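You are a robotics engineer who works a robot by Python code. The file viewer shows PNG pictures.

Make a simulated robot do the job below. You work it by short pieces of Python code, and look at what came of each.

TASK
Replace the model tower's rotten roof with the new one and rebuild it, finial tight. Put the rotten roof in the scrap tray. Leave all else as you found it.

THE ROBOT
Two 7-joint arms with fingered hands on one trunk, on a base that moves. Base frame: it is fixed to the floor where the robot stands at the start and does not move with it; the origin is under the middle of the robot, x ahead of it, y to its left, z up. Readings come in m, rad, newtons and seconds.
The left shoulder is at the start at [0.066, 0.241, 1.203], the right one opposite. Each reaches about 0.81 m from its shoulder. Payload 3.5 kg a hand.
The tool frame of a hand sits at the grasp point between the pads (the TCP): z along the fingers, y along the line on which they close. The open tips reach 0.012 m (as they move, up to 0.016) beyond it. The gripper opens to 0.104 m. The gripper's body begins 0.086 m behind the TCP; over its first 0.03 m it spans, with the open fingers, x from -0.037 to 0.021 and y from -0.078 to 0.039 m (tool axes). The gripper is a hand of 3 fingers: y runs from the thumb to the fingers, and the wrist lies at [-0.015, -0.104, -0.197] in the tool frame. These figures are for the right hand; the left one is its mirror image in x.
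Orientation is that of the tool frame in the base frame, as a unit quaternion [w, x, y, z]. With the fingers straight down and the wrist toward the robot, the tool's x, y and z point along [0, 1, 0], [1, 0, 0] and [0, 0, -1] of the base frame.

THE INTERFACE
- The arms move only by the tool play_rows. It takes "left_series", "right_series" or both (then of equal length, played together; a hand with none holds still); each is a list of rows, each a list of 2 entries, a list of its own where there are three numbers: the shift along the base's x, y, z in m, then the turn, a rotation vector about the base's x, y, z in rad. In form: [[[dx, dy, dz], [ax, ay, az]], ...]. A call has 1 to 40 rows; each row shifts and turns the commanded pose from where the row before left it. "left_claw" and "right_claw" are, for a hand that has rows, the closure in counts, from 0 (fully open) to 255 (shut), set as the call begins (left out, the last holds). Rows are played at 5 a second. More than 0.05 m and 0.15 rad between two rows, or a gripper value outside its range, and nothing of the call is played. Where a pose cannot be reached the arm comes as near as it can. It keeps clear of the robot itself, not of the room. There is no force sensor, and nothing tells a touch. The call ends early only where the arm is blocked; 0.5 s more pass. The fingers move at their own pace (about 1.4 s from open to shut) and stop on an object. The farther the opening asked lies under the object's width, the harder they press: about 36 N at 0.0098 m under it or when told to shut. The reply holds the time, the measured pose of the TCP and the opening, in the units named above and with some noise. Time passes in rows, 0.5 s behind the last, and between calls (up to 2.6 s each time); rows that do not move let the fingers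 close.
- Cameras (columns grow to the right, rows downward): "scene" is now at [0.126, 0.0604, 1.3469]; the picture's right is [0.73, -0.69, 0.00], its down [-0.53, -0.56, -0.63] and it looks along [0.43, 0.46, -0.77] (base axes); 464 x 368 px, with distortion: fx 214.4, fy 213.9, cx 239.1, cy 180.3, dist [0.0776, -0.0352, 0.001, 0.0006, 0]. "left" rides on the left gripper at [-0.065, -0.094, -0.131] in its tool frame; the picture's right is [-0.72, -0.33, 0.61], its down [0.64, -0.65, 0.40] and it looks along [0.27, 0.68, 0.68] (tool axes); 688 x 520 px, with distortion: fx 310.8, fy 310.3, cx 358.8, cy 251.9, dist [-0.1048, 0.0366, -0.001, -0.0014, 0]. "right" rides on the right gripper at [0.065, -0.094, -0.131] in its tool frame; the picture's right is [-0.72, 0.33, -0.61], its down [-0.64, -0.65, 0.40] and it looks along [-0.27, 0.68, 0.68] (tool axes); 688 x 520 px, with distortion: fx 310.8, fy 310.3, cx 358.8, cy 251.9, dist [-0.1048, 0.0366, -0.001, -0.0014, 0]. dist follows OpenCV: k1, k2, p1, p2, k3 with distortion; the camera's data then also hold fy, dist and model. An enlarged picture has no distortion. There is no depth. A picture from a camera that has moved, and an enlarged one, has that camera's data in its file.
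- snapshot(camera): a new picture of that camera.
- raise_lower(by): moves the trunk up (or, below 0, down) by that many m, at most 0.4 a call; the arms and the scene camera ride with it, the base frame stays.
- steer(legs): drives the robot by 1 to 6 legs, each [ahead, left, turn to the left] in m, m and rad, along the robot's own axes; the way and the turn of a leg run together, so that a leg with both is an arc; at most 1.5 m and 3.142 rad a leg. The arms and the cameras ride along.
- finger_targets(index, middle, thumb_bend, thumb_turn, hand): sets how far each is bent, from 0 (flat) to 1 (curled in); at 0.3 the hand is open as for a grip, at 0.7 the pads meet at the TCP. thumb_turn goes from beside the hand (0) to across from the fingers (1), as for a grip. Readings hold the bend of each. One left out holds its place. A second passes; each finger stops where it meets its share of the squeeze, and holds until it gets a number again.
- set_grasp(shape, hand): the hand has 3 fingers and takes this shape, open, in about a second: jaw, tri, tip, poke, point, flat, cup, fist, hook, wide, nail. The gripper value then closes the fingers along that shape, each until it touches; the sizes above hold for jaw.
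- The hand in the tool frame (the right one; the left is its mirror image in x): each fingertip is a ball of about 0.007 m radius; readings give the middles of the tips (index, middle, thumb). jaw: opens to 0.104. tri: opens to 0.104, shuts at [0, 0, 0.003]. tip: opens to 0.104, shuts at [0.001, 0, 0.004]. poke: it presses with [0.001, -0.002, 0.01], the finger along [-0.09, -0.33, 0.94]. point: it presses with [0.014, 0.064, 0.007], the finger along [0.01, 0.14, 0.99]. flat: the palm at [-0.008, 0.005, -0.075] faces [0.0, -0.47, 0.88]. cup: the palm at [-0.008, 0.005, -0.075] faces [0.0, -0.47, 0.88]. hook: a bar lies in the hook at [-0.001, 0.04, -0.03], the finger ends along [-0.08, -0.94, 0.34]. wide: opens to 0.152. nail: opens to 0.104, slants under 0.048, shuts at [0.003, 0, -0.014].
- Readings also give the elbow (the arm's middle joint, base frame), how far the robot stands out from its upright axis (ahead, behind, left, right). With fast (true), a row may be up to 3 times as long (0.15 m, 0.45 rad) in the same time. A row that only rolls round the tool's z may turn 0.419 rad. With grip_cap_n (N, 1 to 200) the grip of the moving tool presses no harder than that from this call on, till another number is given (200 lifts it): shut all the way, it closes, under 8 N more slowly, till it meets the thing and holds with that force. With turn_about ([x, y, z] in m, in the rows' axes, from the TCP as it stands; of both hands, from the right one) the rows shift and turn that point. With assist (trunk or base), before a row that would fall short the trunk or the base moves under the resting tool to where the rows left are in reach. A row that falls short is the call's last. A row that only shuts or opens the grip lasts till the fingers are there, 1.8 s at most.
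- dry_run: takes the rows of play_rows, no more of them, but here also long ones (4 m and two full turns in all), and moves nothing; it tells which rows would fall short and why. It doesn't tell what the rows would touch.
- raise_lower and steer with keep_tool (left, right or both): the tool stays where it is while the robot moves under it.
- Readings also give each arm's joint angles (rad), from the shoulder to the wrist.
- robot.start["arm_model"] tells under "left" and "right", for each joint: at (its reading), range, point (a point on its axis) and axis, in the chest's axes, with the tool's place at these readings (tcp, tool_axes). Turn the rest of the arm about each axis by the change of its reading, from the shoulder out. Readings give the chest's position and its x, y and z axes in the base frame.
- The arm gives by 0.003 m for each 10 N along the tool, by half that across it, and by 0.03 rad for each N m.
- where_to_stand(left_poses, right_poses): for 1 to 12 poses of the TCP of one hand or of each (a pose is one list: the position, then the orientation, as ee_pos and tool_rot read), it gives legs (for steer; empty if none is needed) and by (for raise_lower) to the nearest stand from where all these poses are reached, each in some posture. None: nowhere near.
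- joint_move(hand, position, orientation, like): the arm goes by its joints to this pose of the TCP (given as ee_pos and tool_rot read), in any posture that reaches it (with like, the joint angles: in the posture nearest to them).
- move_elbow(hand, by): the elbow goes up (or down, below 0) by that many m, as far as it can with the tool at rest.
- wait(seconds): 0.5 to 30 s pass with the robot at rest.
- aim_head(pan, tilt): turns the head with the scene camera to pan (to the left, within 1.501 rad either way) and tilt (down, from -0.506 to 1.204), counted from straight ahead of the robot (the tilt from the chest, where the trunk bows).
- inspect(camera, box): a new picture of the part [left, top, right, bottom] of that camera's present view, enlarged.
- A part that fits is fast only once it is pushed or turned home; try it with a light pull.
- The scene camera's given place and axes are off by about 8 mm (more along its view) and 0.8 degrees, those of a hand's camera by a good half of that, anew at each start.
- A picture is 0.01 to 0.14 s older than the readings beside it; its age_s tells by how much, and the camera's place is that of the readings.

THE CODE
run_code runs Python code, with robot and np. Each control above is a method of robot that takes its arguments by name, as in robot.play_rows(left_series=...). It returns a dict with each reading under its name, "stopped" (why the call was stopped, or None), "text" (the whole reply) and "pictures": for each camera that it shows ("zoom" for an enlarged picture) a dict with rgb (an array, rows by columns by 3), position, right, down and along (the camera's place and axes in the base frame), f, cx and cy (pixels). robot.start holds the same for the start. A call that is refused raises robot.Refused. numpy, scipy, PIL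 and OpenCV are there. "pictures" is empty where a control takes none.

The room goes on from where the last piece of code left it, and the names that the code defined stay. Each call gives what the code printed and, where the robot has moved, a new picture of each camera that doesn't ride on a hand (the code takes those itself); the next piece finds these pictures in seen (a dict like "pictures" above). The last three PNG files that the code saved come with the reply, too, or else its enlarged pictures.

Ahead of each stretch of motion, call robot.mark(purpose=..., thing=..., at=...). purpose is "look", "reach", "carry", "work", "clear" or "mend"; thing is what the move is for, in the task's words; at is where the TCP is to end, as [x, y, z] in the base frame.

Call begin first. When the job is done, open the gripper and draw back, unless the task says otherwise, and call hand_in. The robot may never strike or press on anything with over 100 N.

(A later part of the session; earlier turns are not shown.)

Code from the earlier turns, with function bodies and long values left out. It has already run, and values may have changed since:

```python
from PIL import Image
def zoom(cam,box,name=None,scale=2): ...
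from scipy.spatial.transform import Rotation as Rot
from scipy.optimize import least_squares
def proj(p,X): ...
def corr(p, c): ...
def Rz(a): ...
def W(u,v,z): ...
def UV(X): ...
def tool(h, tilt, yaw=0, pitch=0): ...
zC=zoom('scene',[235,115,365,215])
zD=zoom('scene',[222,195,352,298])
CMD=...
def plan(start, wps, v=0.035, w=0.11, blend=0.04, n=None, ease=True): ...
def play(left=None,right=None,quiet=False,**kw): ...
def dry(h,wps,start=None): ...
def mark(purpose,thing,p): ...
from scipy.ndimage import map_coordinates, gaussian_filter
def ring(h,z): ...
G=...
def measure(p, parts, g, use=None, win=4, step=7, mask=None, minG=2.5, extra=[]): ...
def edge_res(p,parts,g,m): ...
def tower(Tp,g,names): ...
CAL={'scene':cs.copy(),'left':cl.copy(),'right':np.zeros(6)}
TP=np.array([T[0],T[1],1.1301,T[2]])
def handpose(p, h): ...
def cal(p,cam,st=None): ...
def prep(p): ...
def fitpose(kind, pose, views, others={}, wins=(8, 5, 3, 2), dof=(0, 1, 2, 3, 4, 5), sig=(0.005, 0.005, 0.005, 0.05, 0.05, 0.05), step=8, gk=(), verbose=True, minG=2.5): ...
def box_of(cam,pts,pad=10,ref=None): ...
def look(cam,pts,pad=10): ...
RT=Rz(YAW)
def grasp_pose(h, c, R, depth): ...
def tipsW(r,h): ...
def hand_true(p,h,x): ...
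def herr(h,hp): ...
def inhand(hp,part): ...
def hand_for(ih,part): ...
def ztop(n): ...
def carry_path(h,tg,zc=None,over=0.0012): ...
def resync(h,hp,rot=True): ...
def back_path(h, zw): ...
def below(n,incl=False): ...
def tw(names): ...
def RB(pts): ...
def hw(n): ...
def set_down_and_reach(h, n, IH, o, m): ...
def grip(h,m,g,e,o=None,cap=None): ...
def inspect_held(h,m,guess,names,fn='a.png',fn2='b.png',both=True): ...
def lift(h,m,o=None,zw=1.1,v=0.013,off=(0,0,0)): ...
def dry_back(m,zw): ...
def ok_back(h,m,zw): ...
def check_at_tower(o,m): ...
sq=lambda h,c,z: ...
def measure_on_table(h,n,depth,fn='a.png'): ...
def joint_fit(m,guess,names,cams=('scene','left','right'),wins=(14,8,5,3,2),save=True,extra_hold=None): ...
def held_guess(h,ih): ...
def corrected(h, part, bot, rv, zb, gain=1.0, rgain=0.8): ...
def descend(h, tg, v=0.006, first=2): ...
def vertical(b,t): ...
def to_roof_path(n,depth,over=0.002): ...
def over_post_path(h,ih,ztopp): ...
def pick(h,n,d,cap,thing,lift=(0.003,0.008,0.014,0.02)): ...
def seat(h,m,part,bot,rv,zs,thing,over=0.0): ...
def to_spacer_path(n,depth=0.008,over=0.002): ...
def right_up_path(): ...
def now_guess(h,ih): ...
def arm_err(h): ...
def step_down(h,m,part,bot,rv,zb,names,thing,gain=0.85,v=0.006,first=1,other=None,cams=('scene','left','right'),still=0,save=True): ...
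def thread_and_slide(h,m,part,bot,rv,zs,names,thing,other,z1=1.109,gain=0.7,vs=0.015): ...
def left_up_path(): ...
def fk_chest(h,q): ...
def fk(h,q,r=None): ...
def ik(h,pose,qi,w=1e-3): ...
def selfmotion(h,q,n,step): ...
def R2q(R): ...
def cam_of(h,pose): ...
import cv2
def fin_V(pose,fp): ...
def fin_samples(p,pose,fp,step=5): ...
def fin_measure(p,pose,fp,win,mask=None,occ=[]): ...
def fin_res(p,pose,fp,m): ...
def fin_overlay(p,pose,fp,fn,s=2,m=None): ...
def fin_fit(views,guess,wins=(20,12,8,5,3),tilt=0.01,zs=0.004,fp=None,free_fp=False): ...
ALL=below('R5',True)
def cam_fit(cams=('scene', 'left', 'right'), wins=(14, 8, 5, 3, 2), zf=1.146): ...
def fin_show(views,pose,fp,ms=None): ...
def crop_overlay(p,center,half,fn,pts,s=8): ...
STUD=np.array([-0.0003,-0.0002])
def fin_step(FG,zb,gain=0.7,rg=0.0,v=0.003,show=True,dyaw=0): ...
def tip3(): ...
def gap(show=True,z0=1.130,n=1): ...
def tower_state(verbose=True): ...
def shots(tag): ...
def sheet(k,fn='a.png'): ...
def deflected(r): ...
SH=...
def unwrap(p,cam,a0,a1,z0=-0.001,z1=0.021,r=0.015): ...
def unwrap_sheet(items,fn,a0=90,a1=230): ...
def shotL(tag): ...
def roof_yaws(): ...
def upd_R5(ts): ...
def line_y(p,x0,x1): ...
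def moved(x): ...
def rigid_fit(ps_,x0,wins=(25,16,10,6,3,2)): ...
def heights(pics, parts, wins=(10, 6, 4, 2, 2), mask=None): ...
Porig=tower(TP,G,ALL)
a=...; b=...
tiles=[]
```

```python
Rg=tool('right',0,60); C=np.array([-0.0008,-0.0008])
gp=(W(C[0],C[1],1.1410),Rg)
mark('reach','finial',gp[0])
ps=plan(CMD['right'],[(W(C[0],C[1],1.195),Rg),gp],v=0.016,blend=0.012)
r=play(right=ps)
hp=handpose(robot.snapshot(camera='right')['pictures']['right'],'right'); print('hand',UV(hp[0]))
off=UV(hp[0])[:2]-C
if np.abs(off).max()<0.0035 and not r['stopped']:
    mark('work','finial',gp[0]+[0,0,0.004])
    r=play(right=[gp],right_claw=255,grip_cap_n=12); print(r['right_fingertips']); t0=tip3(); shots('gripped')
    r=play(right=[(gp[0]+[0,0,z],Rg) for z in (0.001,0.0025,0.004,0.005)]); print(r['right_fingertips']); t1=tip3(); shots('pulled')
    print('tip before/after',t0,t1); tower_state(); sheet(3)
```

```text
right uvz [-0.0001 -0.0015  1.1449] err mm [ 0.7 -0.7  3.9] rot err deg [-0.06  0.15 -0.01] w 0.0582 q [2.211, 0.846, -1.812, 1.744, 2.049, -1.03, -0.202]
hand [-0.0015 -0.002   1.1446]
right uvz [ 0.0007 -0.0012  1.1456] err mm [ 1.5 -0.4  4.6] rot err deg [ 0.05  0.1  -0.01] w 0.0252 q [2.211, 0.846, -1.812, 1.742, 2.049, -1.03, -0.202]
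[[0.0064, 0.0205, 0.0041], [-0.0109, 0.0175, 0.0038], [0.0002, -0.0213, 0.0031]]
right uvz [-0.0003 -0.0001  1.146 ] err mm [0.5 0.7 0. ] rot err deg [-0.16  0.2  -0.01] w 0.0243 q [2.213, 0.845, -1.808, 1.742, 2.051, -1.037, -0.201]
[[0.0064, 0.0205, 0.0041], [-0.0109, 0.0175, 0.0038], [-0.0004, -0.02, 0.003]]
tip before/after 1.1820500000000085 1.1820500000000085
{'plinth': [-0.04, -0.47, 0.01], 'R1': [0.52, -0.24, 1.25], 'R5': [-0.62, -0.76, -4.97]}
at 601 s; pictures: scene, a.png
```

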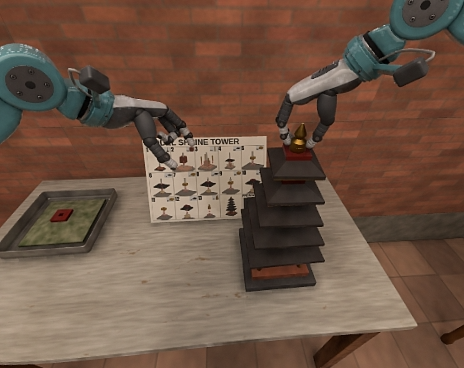

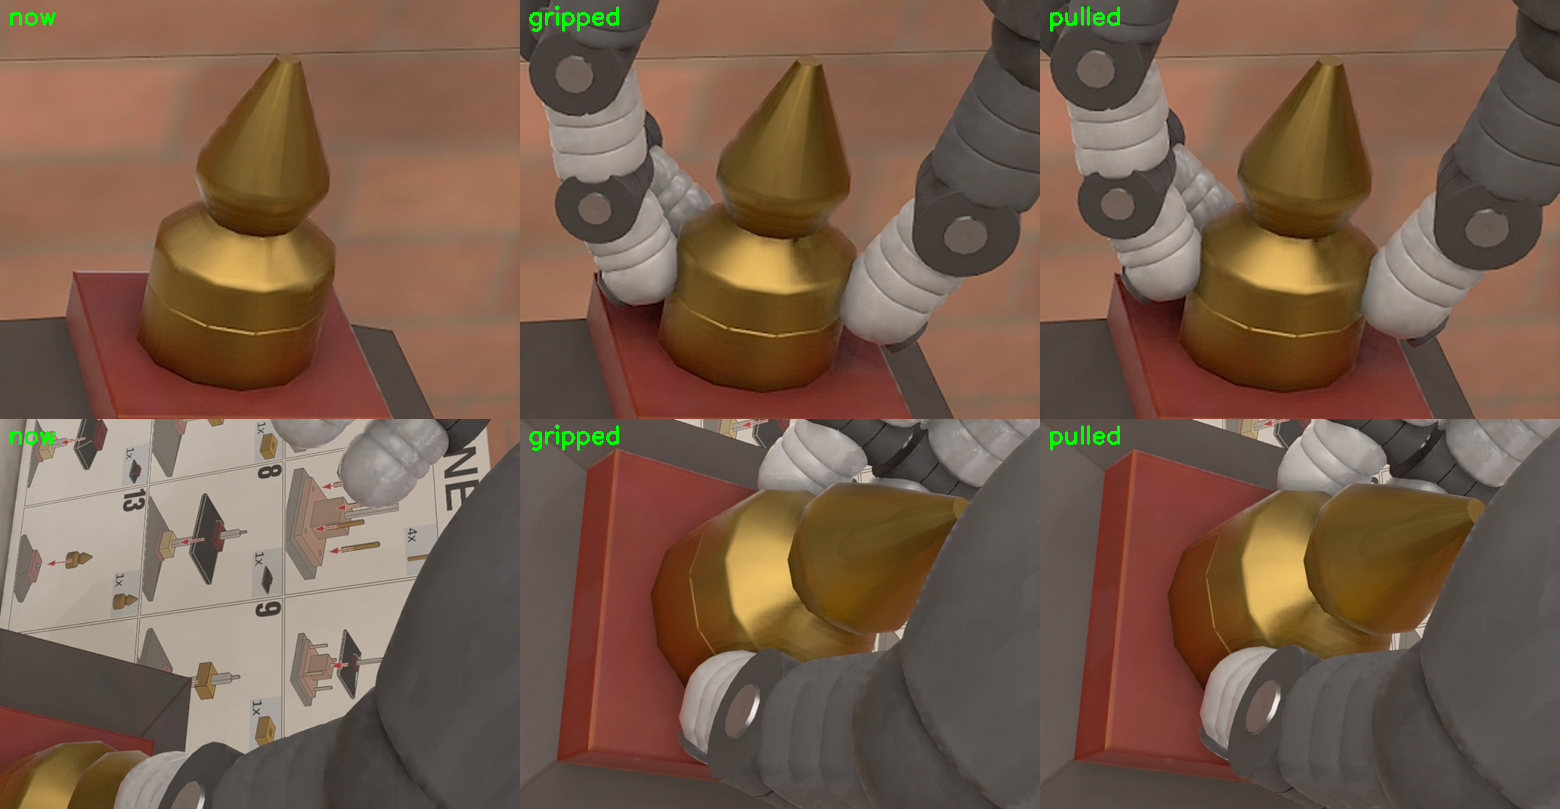

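```python
r=play(right=[(gp[0]+[0,0,z],Rg) for z in (0.007,0.009)]); print(r['right_fingertips']); t2=tip3(); shots('pulled 9')
print('tip',t0,t1,t2); tower_state(); sheet(3)
```

```text
right uvz [ 0.0011 -0.0006  1.1479] err mm [ 1.9  0.2 -2.1] rot err deg [-0.16  0.2  -0.01] w 0.0243 q [2.215, 0.841, -1.805, 1.735, 2.053, -1.04, -0.201]
[[0.0064, 0.0205, 0.0041], [-0.0109, 0.0175, 0.0038], [0.0001, -0.0211, 0.0034]]
tip 1.1820500000000085 1.1820500000000085 1.18280000000001
{'plinth': [-0.03, -0.52, 0.01], 'R1': [0.54, -0.35, 1.28], 'R5': [-0.44, -0.91, -4.97]}
at 602 s; pictures: scene, a.png
```

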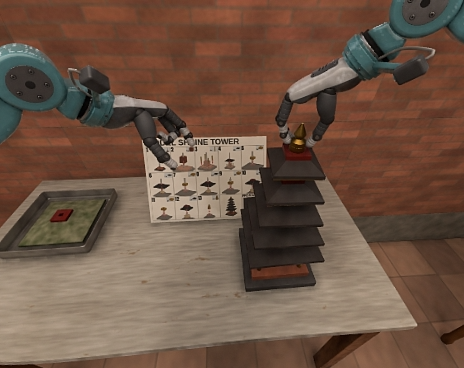

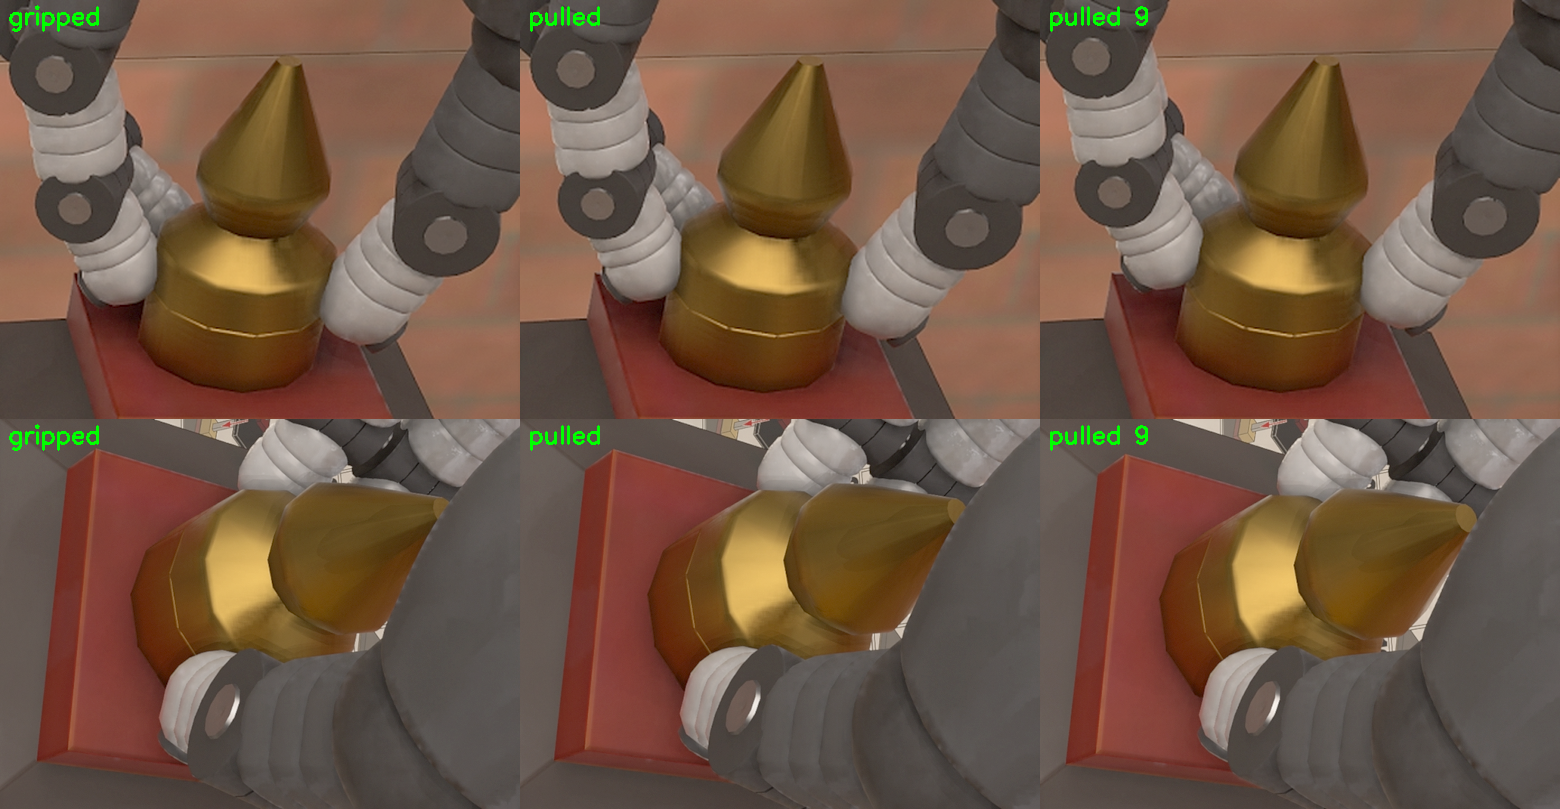

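```python
p,R=CMD['right']; endR=(W(-0.10,-0.22,1.20),tool('right',0,50)); endL=(W(-0.08,0.31,1.12),tool('left',35,-10))
pr=plan(CMD['right'],[(p+[0,0,0.08],R),endR],v=0.03,blend=0.025)
pl=plan(CMD['left'],[endL],v=0.02)
print([UV(q).round(3).tolist() for q,_ in pr]); a=dry('right',pr); b=dry('left',pl)
if all(x['text'].startswith('every') for x in (a,b)):
    mark('clear','finial',endR[0])
    r=play(right=[CMD['right']],right_claw=100,quiet=True); print(r['right_grip_width'])
    r=play(right=pr,left=pl,right_claw=0,left_claw=0)
    ts=tower_state(); print(roof_yaws())
    p=robot.snapshot(camera='scene')['pictures']['scene']; Image.fromarray(p['rgb']).resize((1392,1104),Image.LANCZOS).save('a.png')
    p=zoom('scene',[215,110,365,300]); Image.fromarray(np.clip(255*(p['rgb']/255.)**0.75,0,255).astype(np.uint8)).resize((p['rgb'].shape[1]*3,p['rgb'].shape[0]*3),Image.LANCZOS).save('b.png')
    p=zoom('scene',[0,170,130,275]); Image.fromarray(p['rgb']).resize((p['rgb'].shape[1]*2,p['rgb'].shape[0]*2),Image.LANCZOS).save('c.png')
```

```text
[[-0.001, -0.001, 1.159], [-0.001, -0.001, 1.179], [-0.001, -0.001, 1.208], [-0.005, -0.011, 1.226], [-0.016, -0.034, 1.225], [-0.028, -0.061, 1.222], [-0.04, -0.087, 1.218], [-0.052, -0.114, 1.215], [-0.064, -0.14, 1.211], [-0.076, -0.167, 1.207], [-0.088, -0.193, 1.204], [-0.096, -0.212, 1.201], [-0.1, -0.22, 1.2]]
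every row is in reach
right fingertips at the last pose, as now bent (base frame): [[0.371, 0.163, 1.2], [0.386, 0.155, 1.2], [0.361, 0.123, 1.201]]
every row is in reach
left fingertips at the last pose, as now bent (base frame): [[0.267, 0.657, 1.118], [0.219, 0.687, 1.155], [0.187, 0.647, 1.119]]
0.0619
left uvz [-0.0806  0.3109  1.1217] err mm [-0.6  0.9  1.7] rot err deg [-0.12 -0.2   0.03] w 0.0929 q [1.258, 1.182, -0.771, 2.316, 1.489, -1.131, 1.136]
right uvz [-0.0978 -0.2207  1.2041] err mm [ 2.2 -0.7  4.1] rot err deg [ 0.3  -0.17  0.13] w 0.0975 q [2.47, 1.428, -1.737, 1.78, 2.094, -1.527, -0.384]
{'plinth': [-0.09, -0.51, 0.02], 'R1': [0.38, -0.3, 1.29], 'R5': [-0.56, -0.74, -4.96]}
{'R2': -0.43, 'R3': -2.46, 'R4': -2.35}
at 613 s; pictures: scene, a.png, b.png, c.png
```

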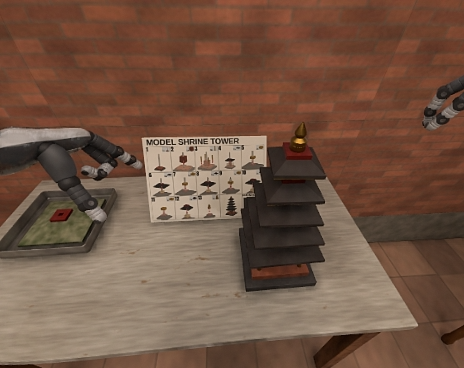

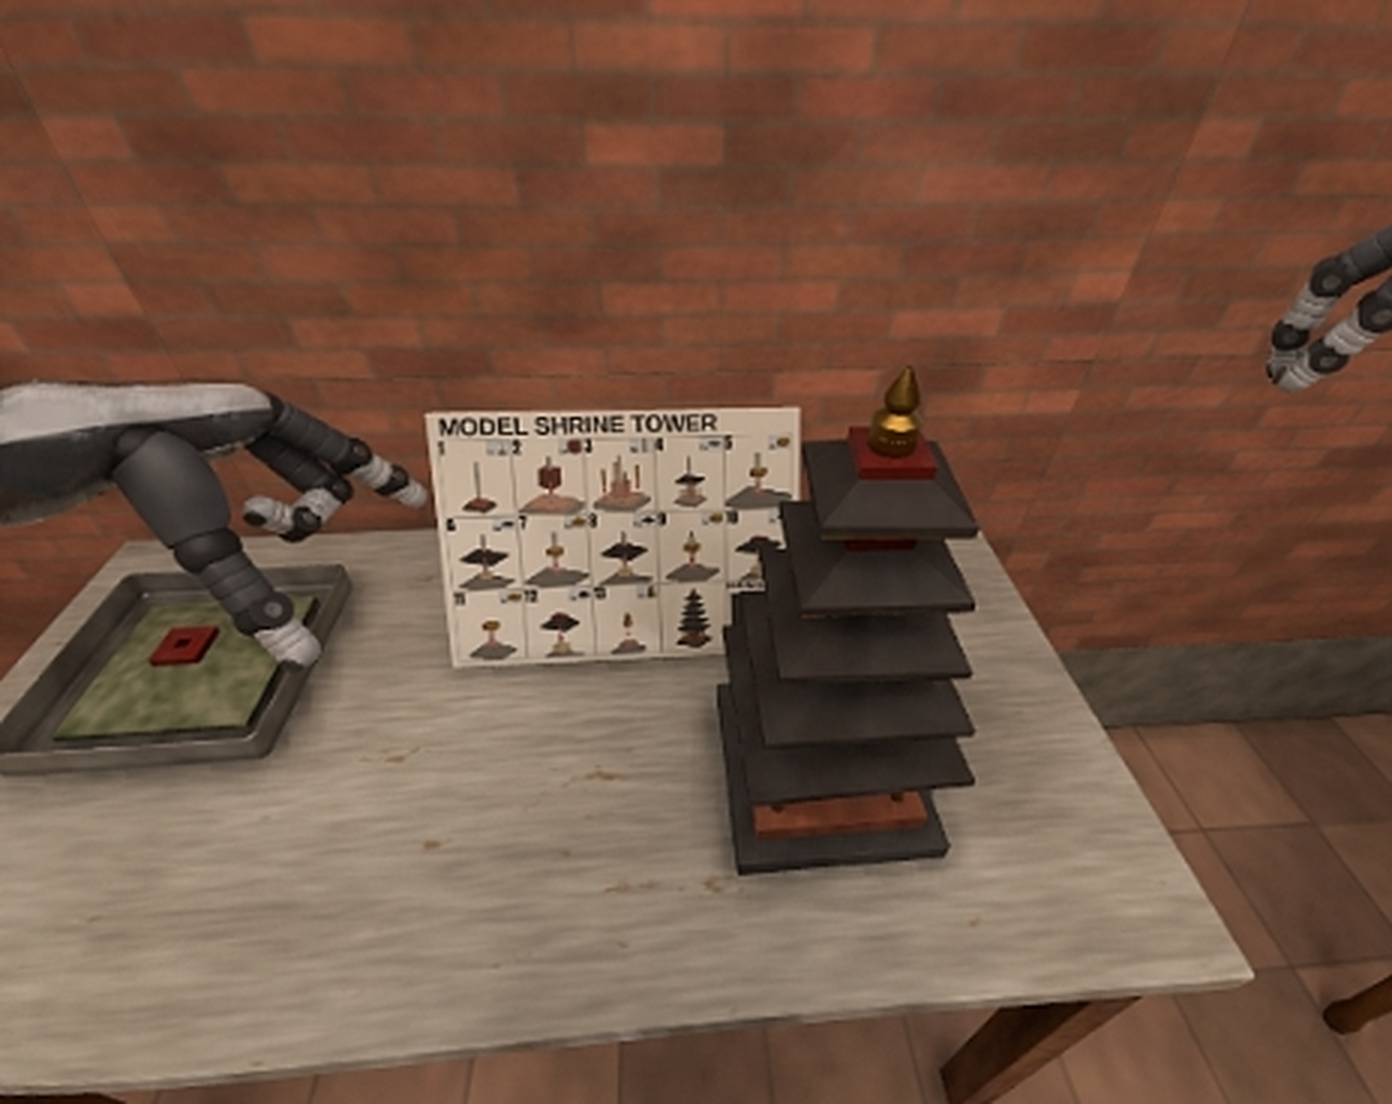

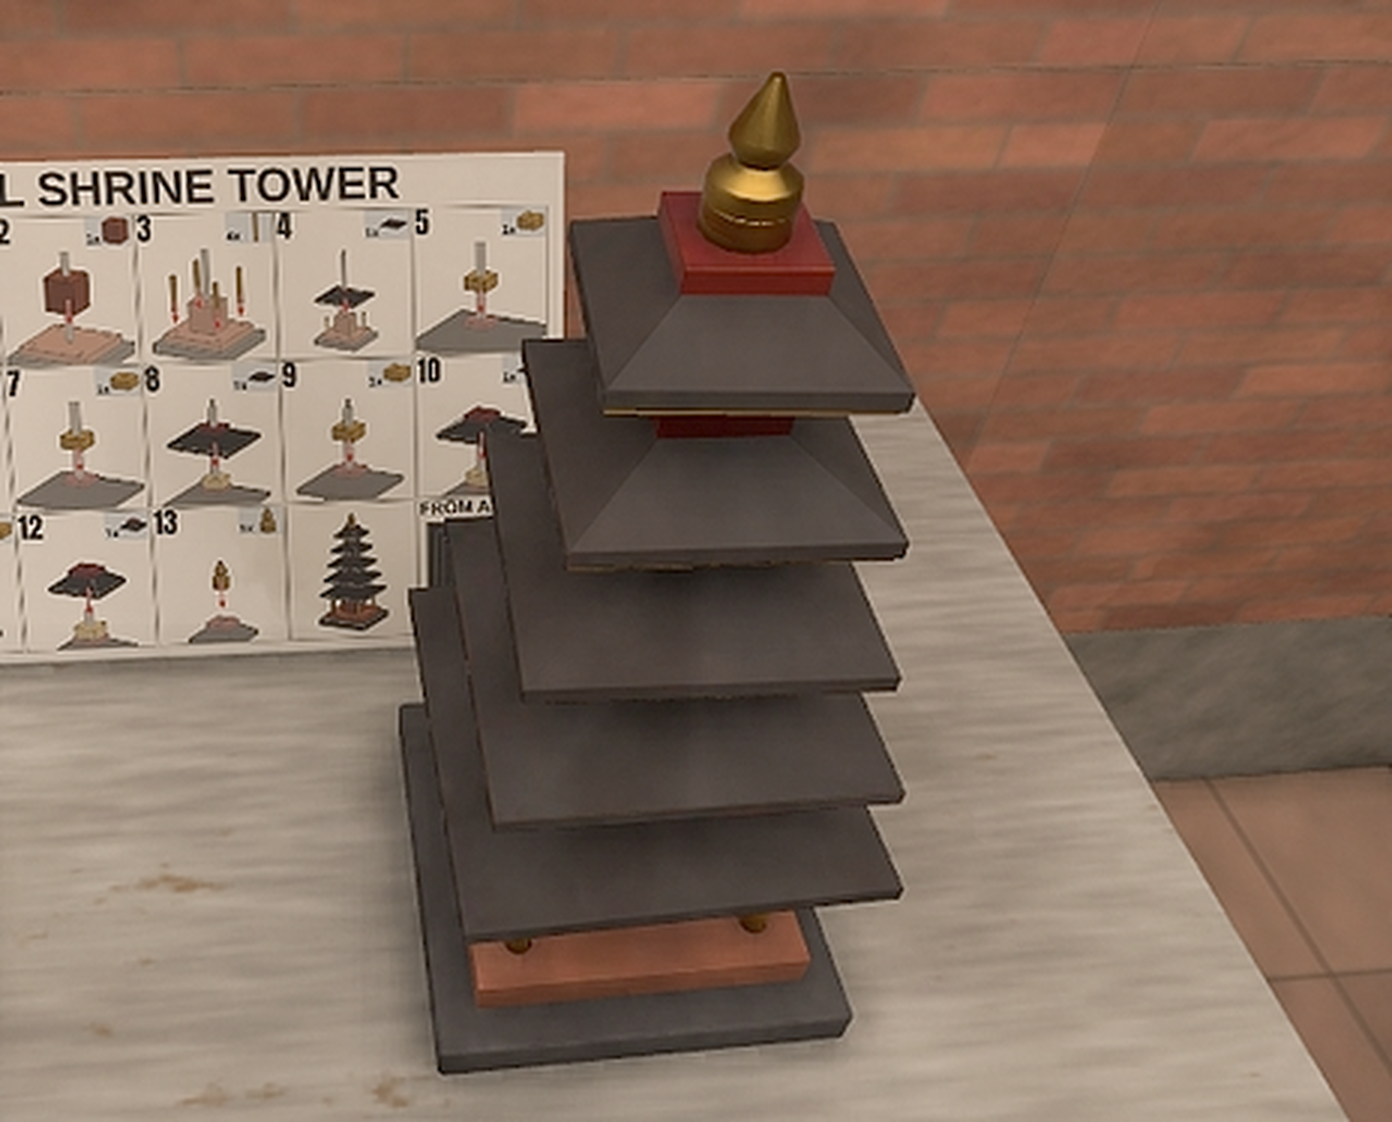

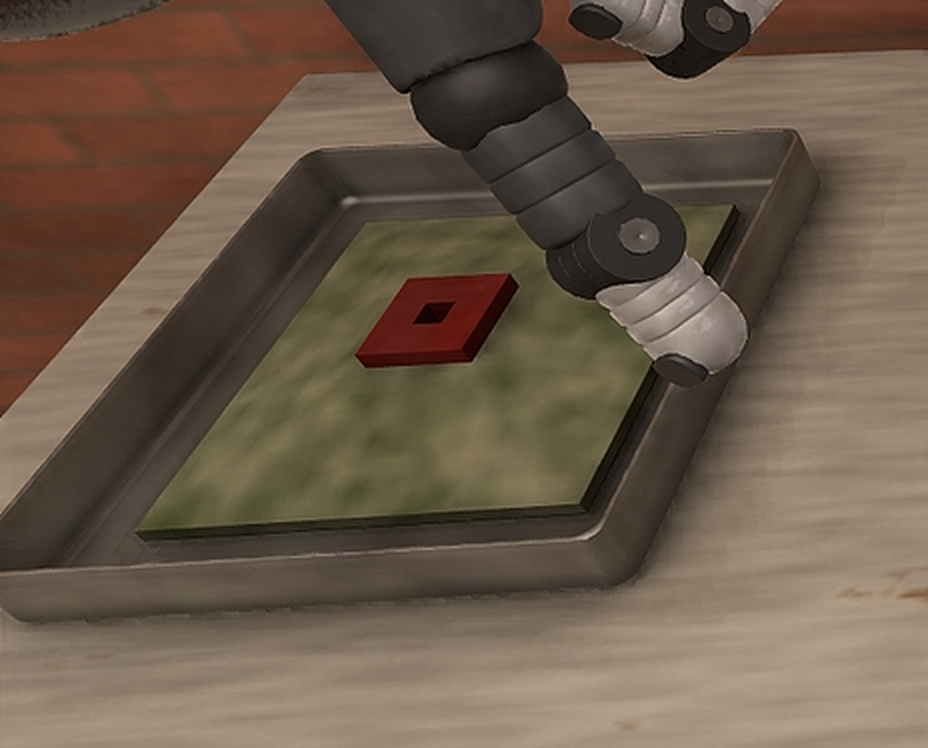

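```python
shots('final'); unwrap_sheet([(t,a,'scene') for t,a,b,_ in SH if t in('now','final')],'a.png')
for c,fn in (('left','b.png'),('right','c.png')):
    p=look(c,RB(np.r_[ring(0.11,0.72),ring(0.06,1.10)]),4); Image.fromarray(np.clip(255*(p['rgb']/255.)**0.7,0,255).astype(np.uint8)).resize((int(p['rgb'].shape[1]*1.5),int(p['rgb'].shape[0]*1.5)),Image.LANCZOS).save(fn)
ref=robot.snapshot(camera='scene')['pictures']['scene']
a=zoom('scene',box_of('scene',RB(np.r_[ring(0.07,1.02),ring(0.02,1.195)]),3,ref)); b=zoom('scene',box_of('scene',RB(np.r_[ring(0.11,0.72),ring(0.08,0.97)]),3,ref))
_=heights([a,b],tw(ALL))
```

```text
R5 top [-0.0001 -0.0005  1.1279] tip 1.1829 seam 1.13942 seam-R5 11.5 z [np.float64(0.9428), np.float64(1.0047), np.float64(1.0666), np.float64(1.1279)] yaw [-0.4, -2.4, -2.2, -5.0]
at 619 s; pictures: a.png, b.png, c.png
```

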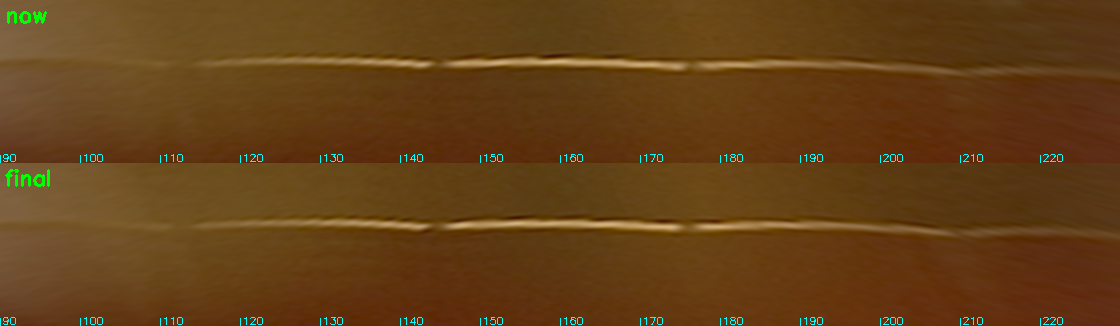

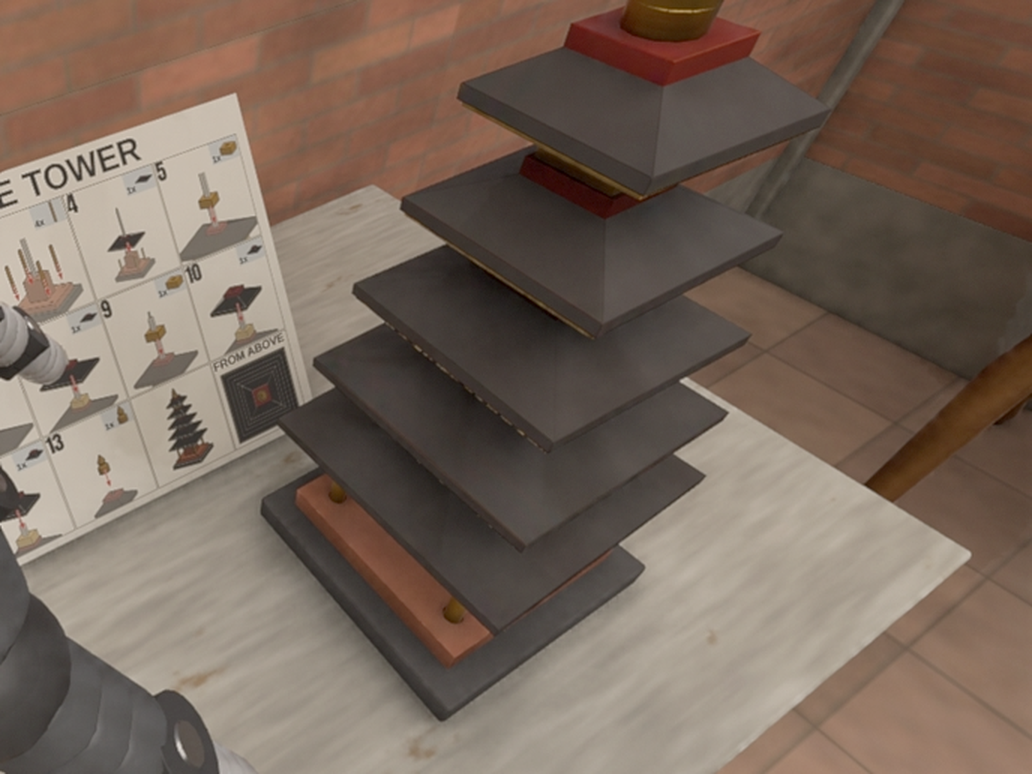

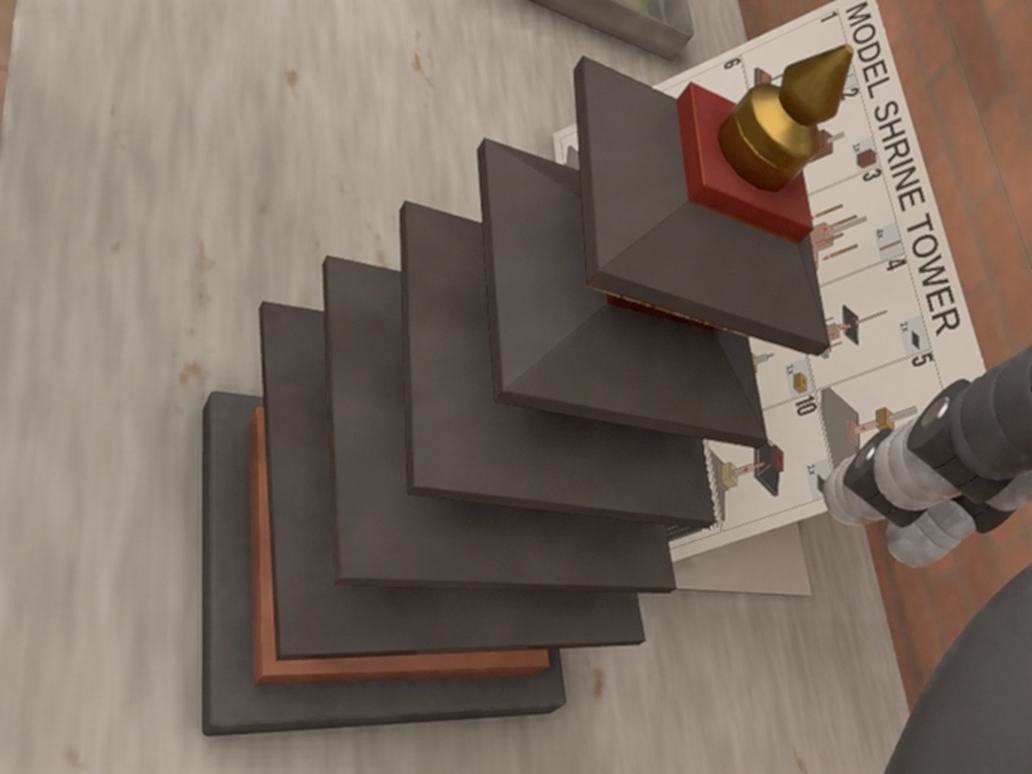

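Request:
hand_in()

```text
Handed in.
```

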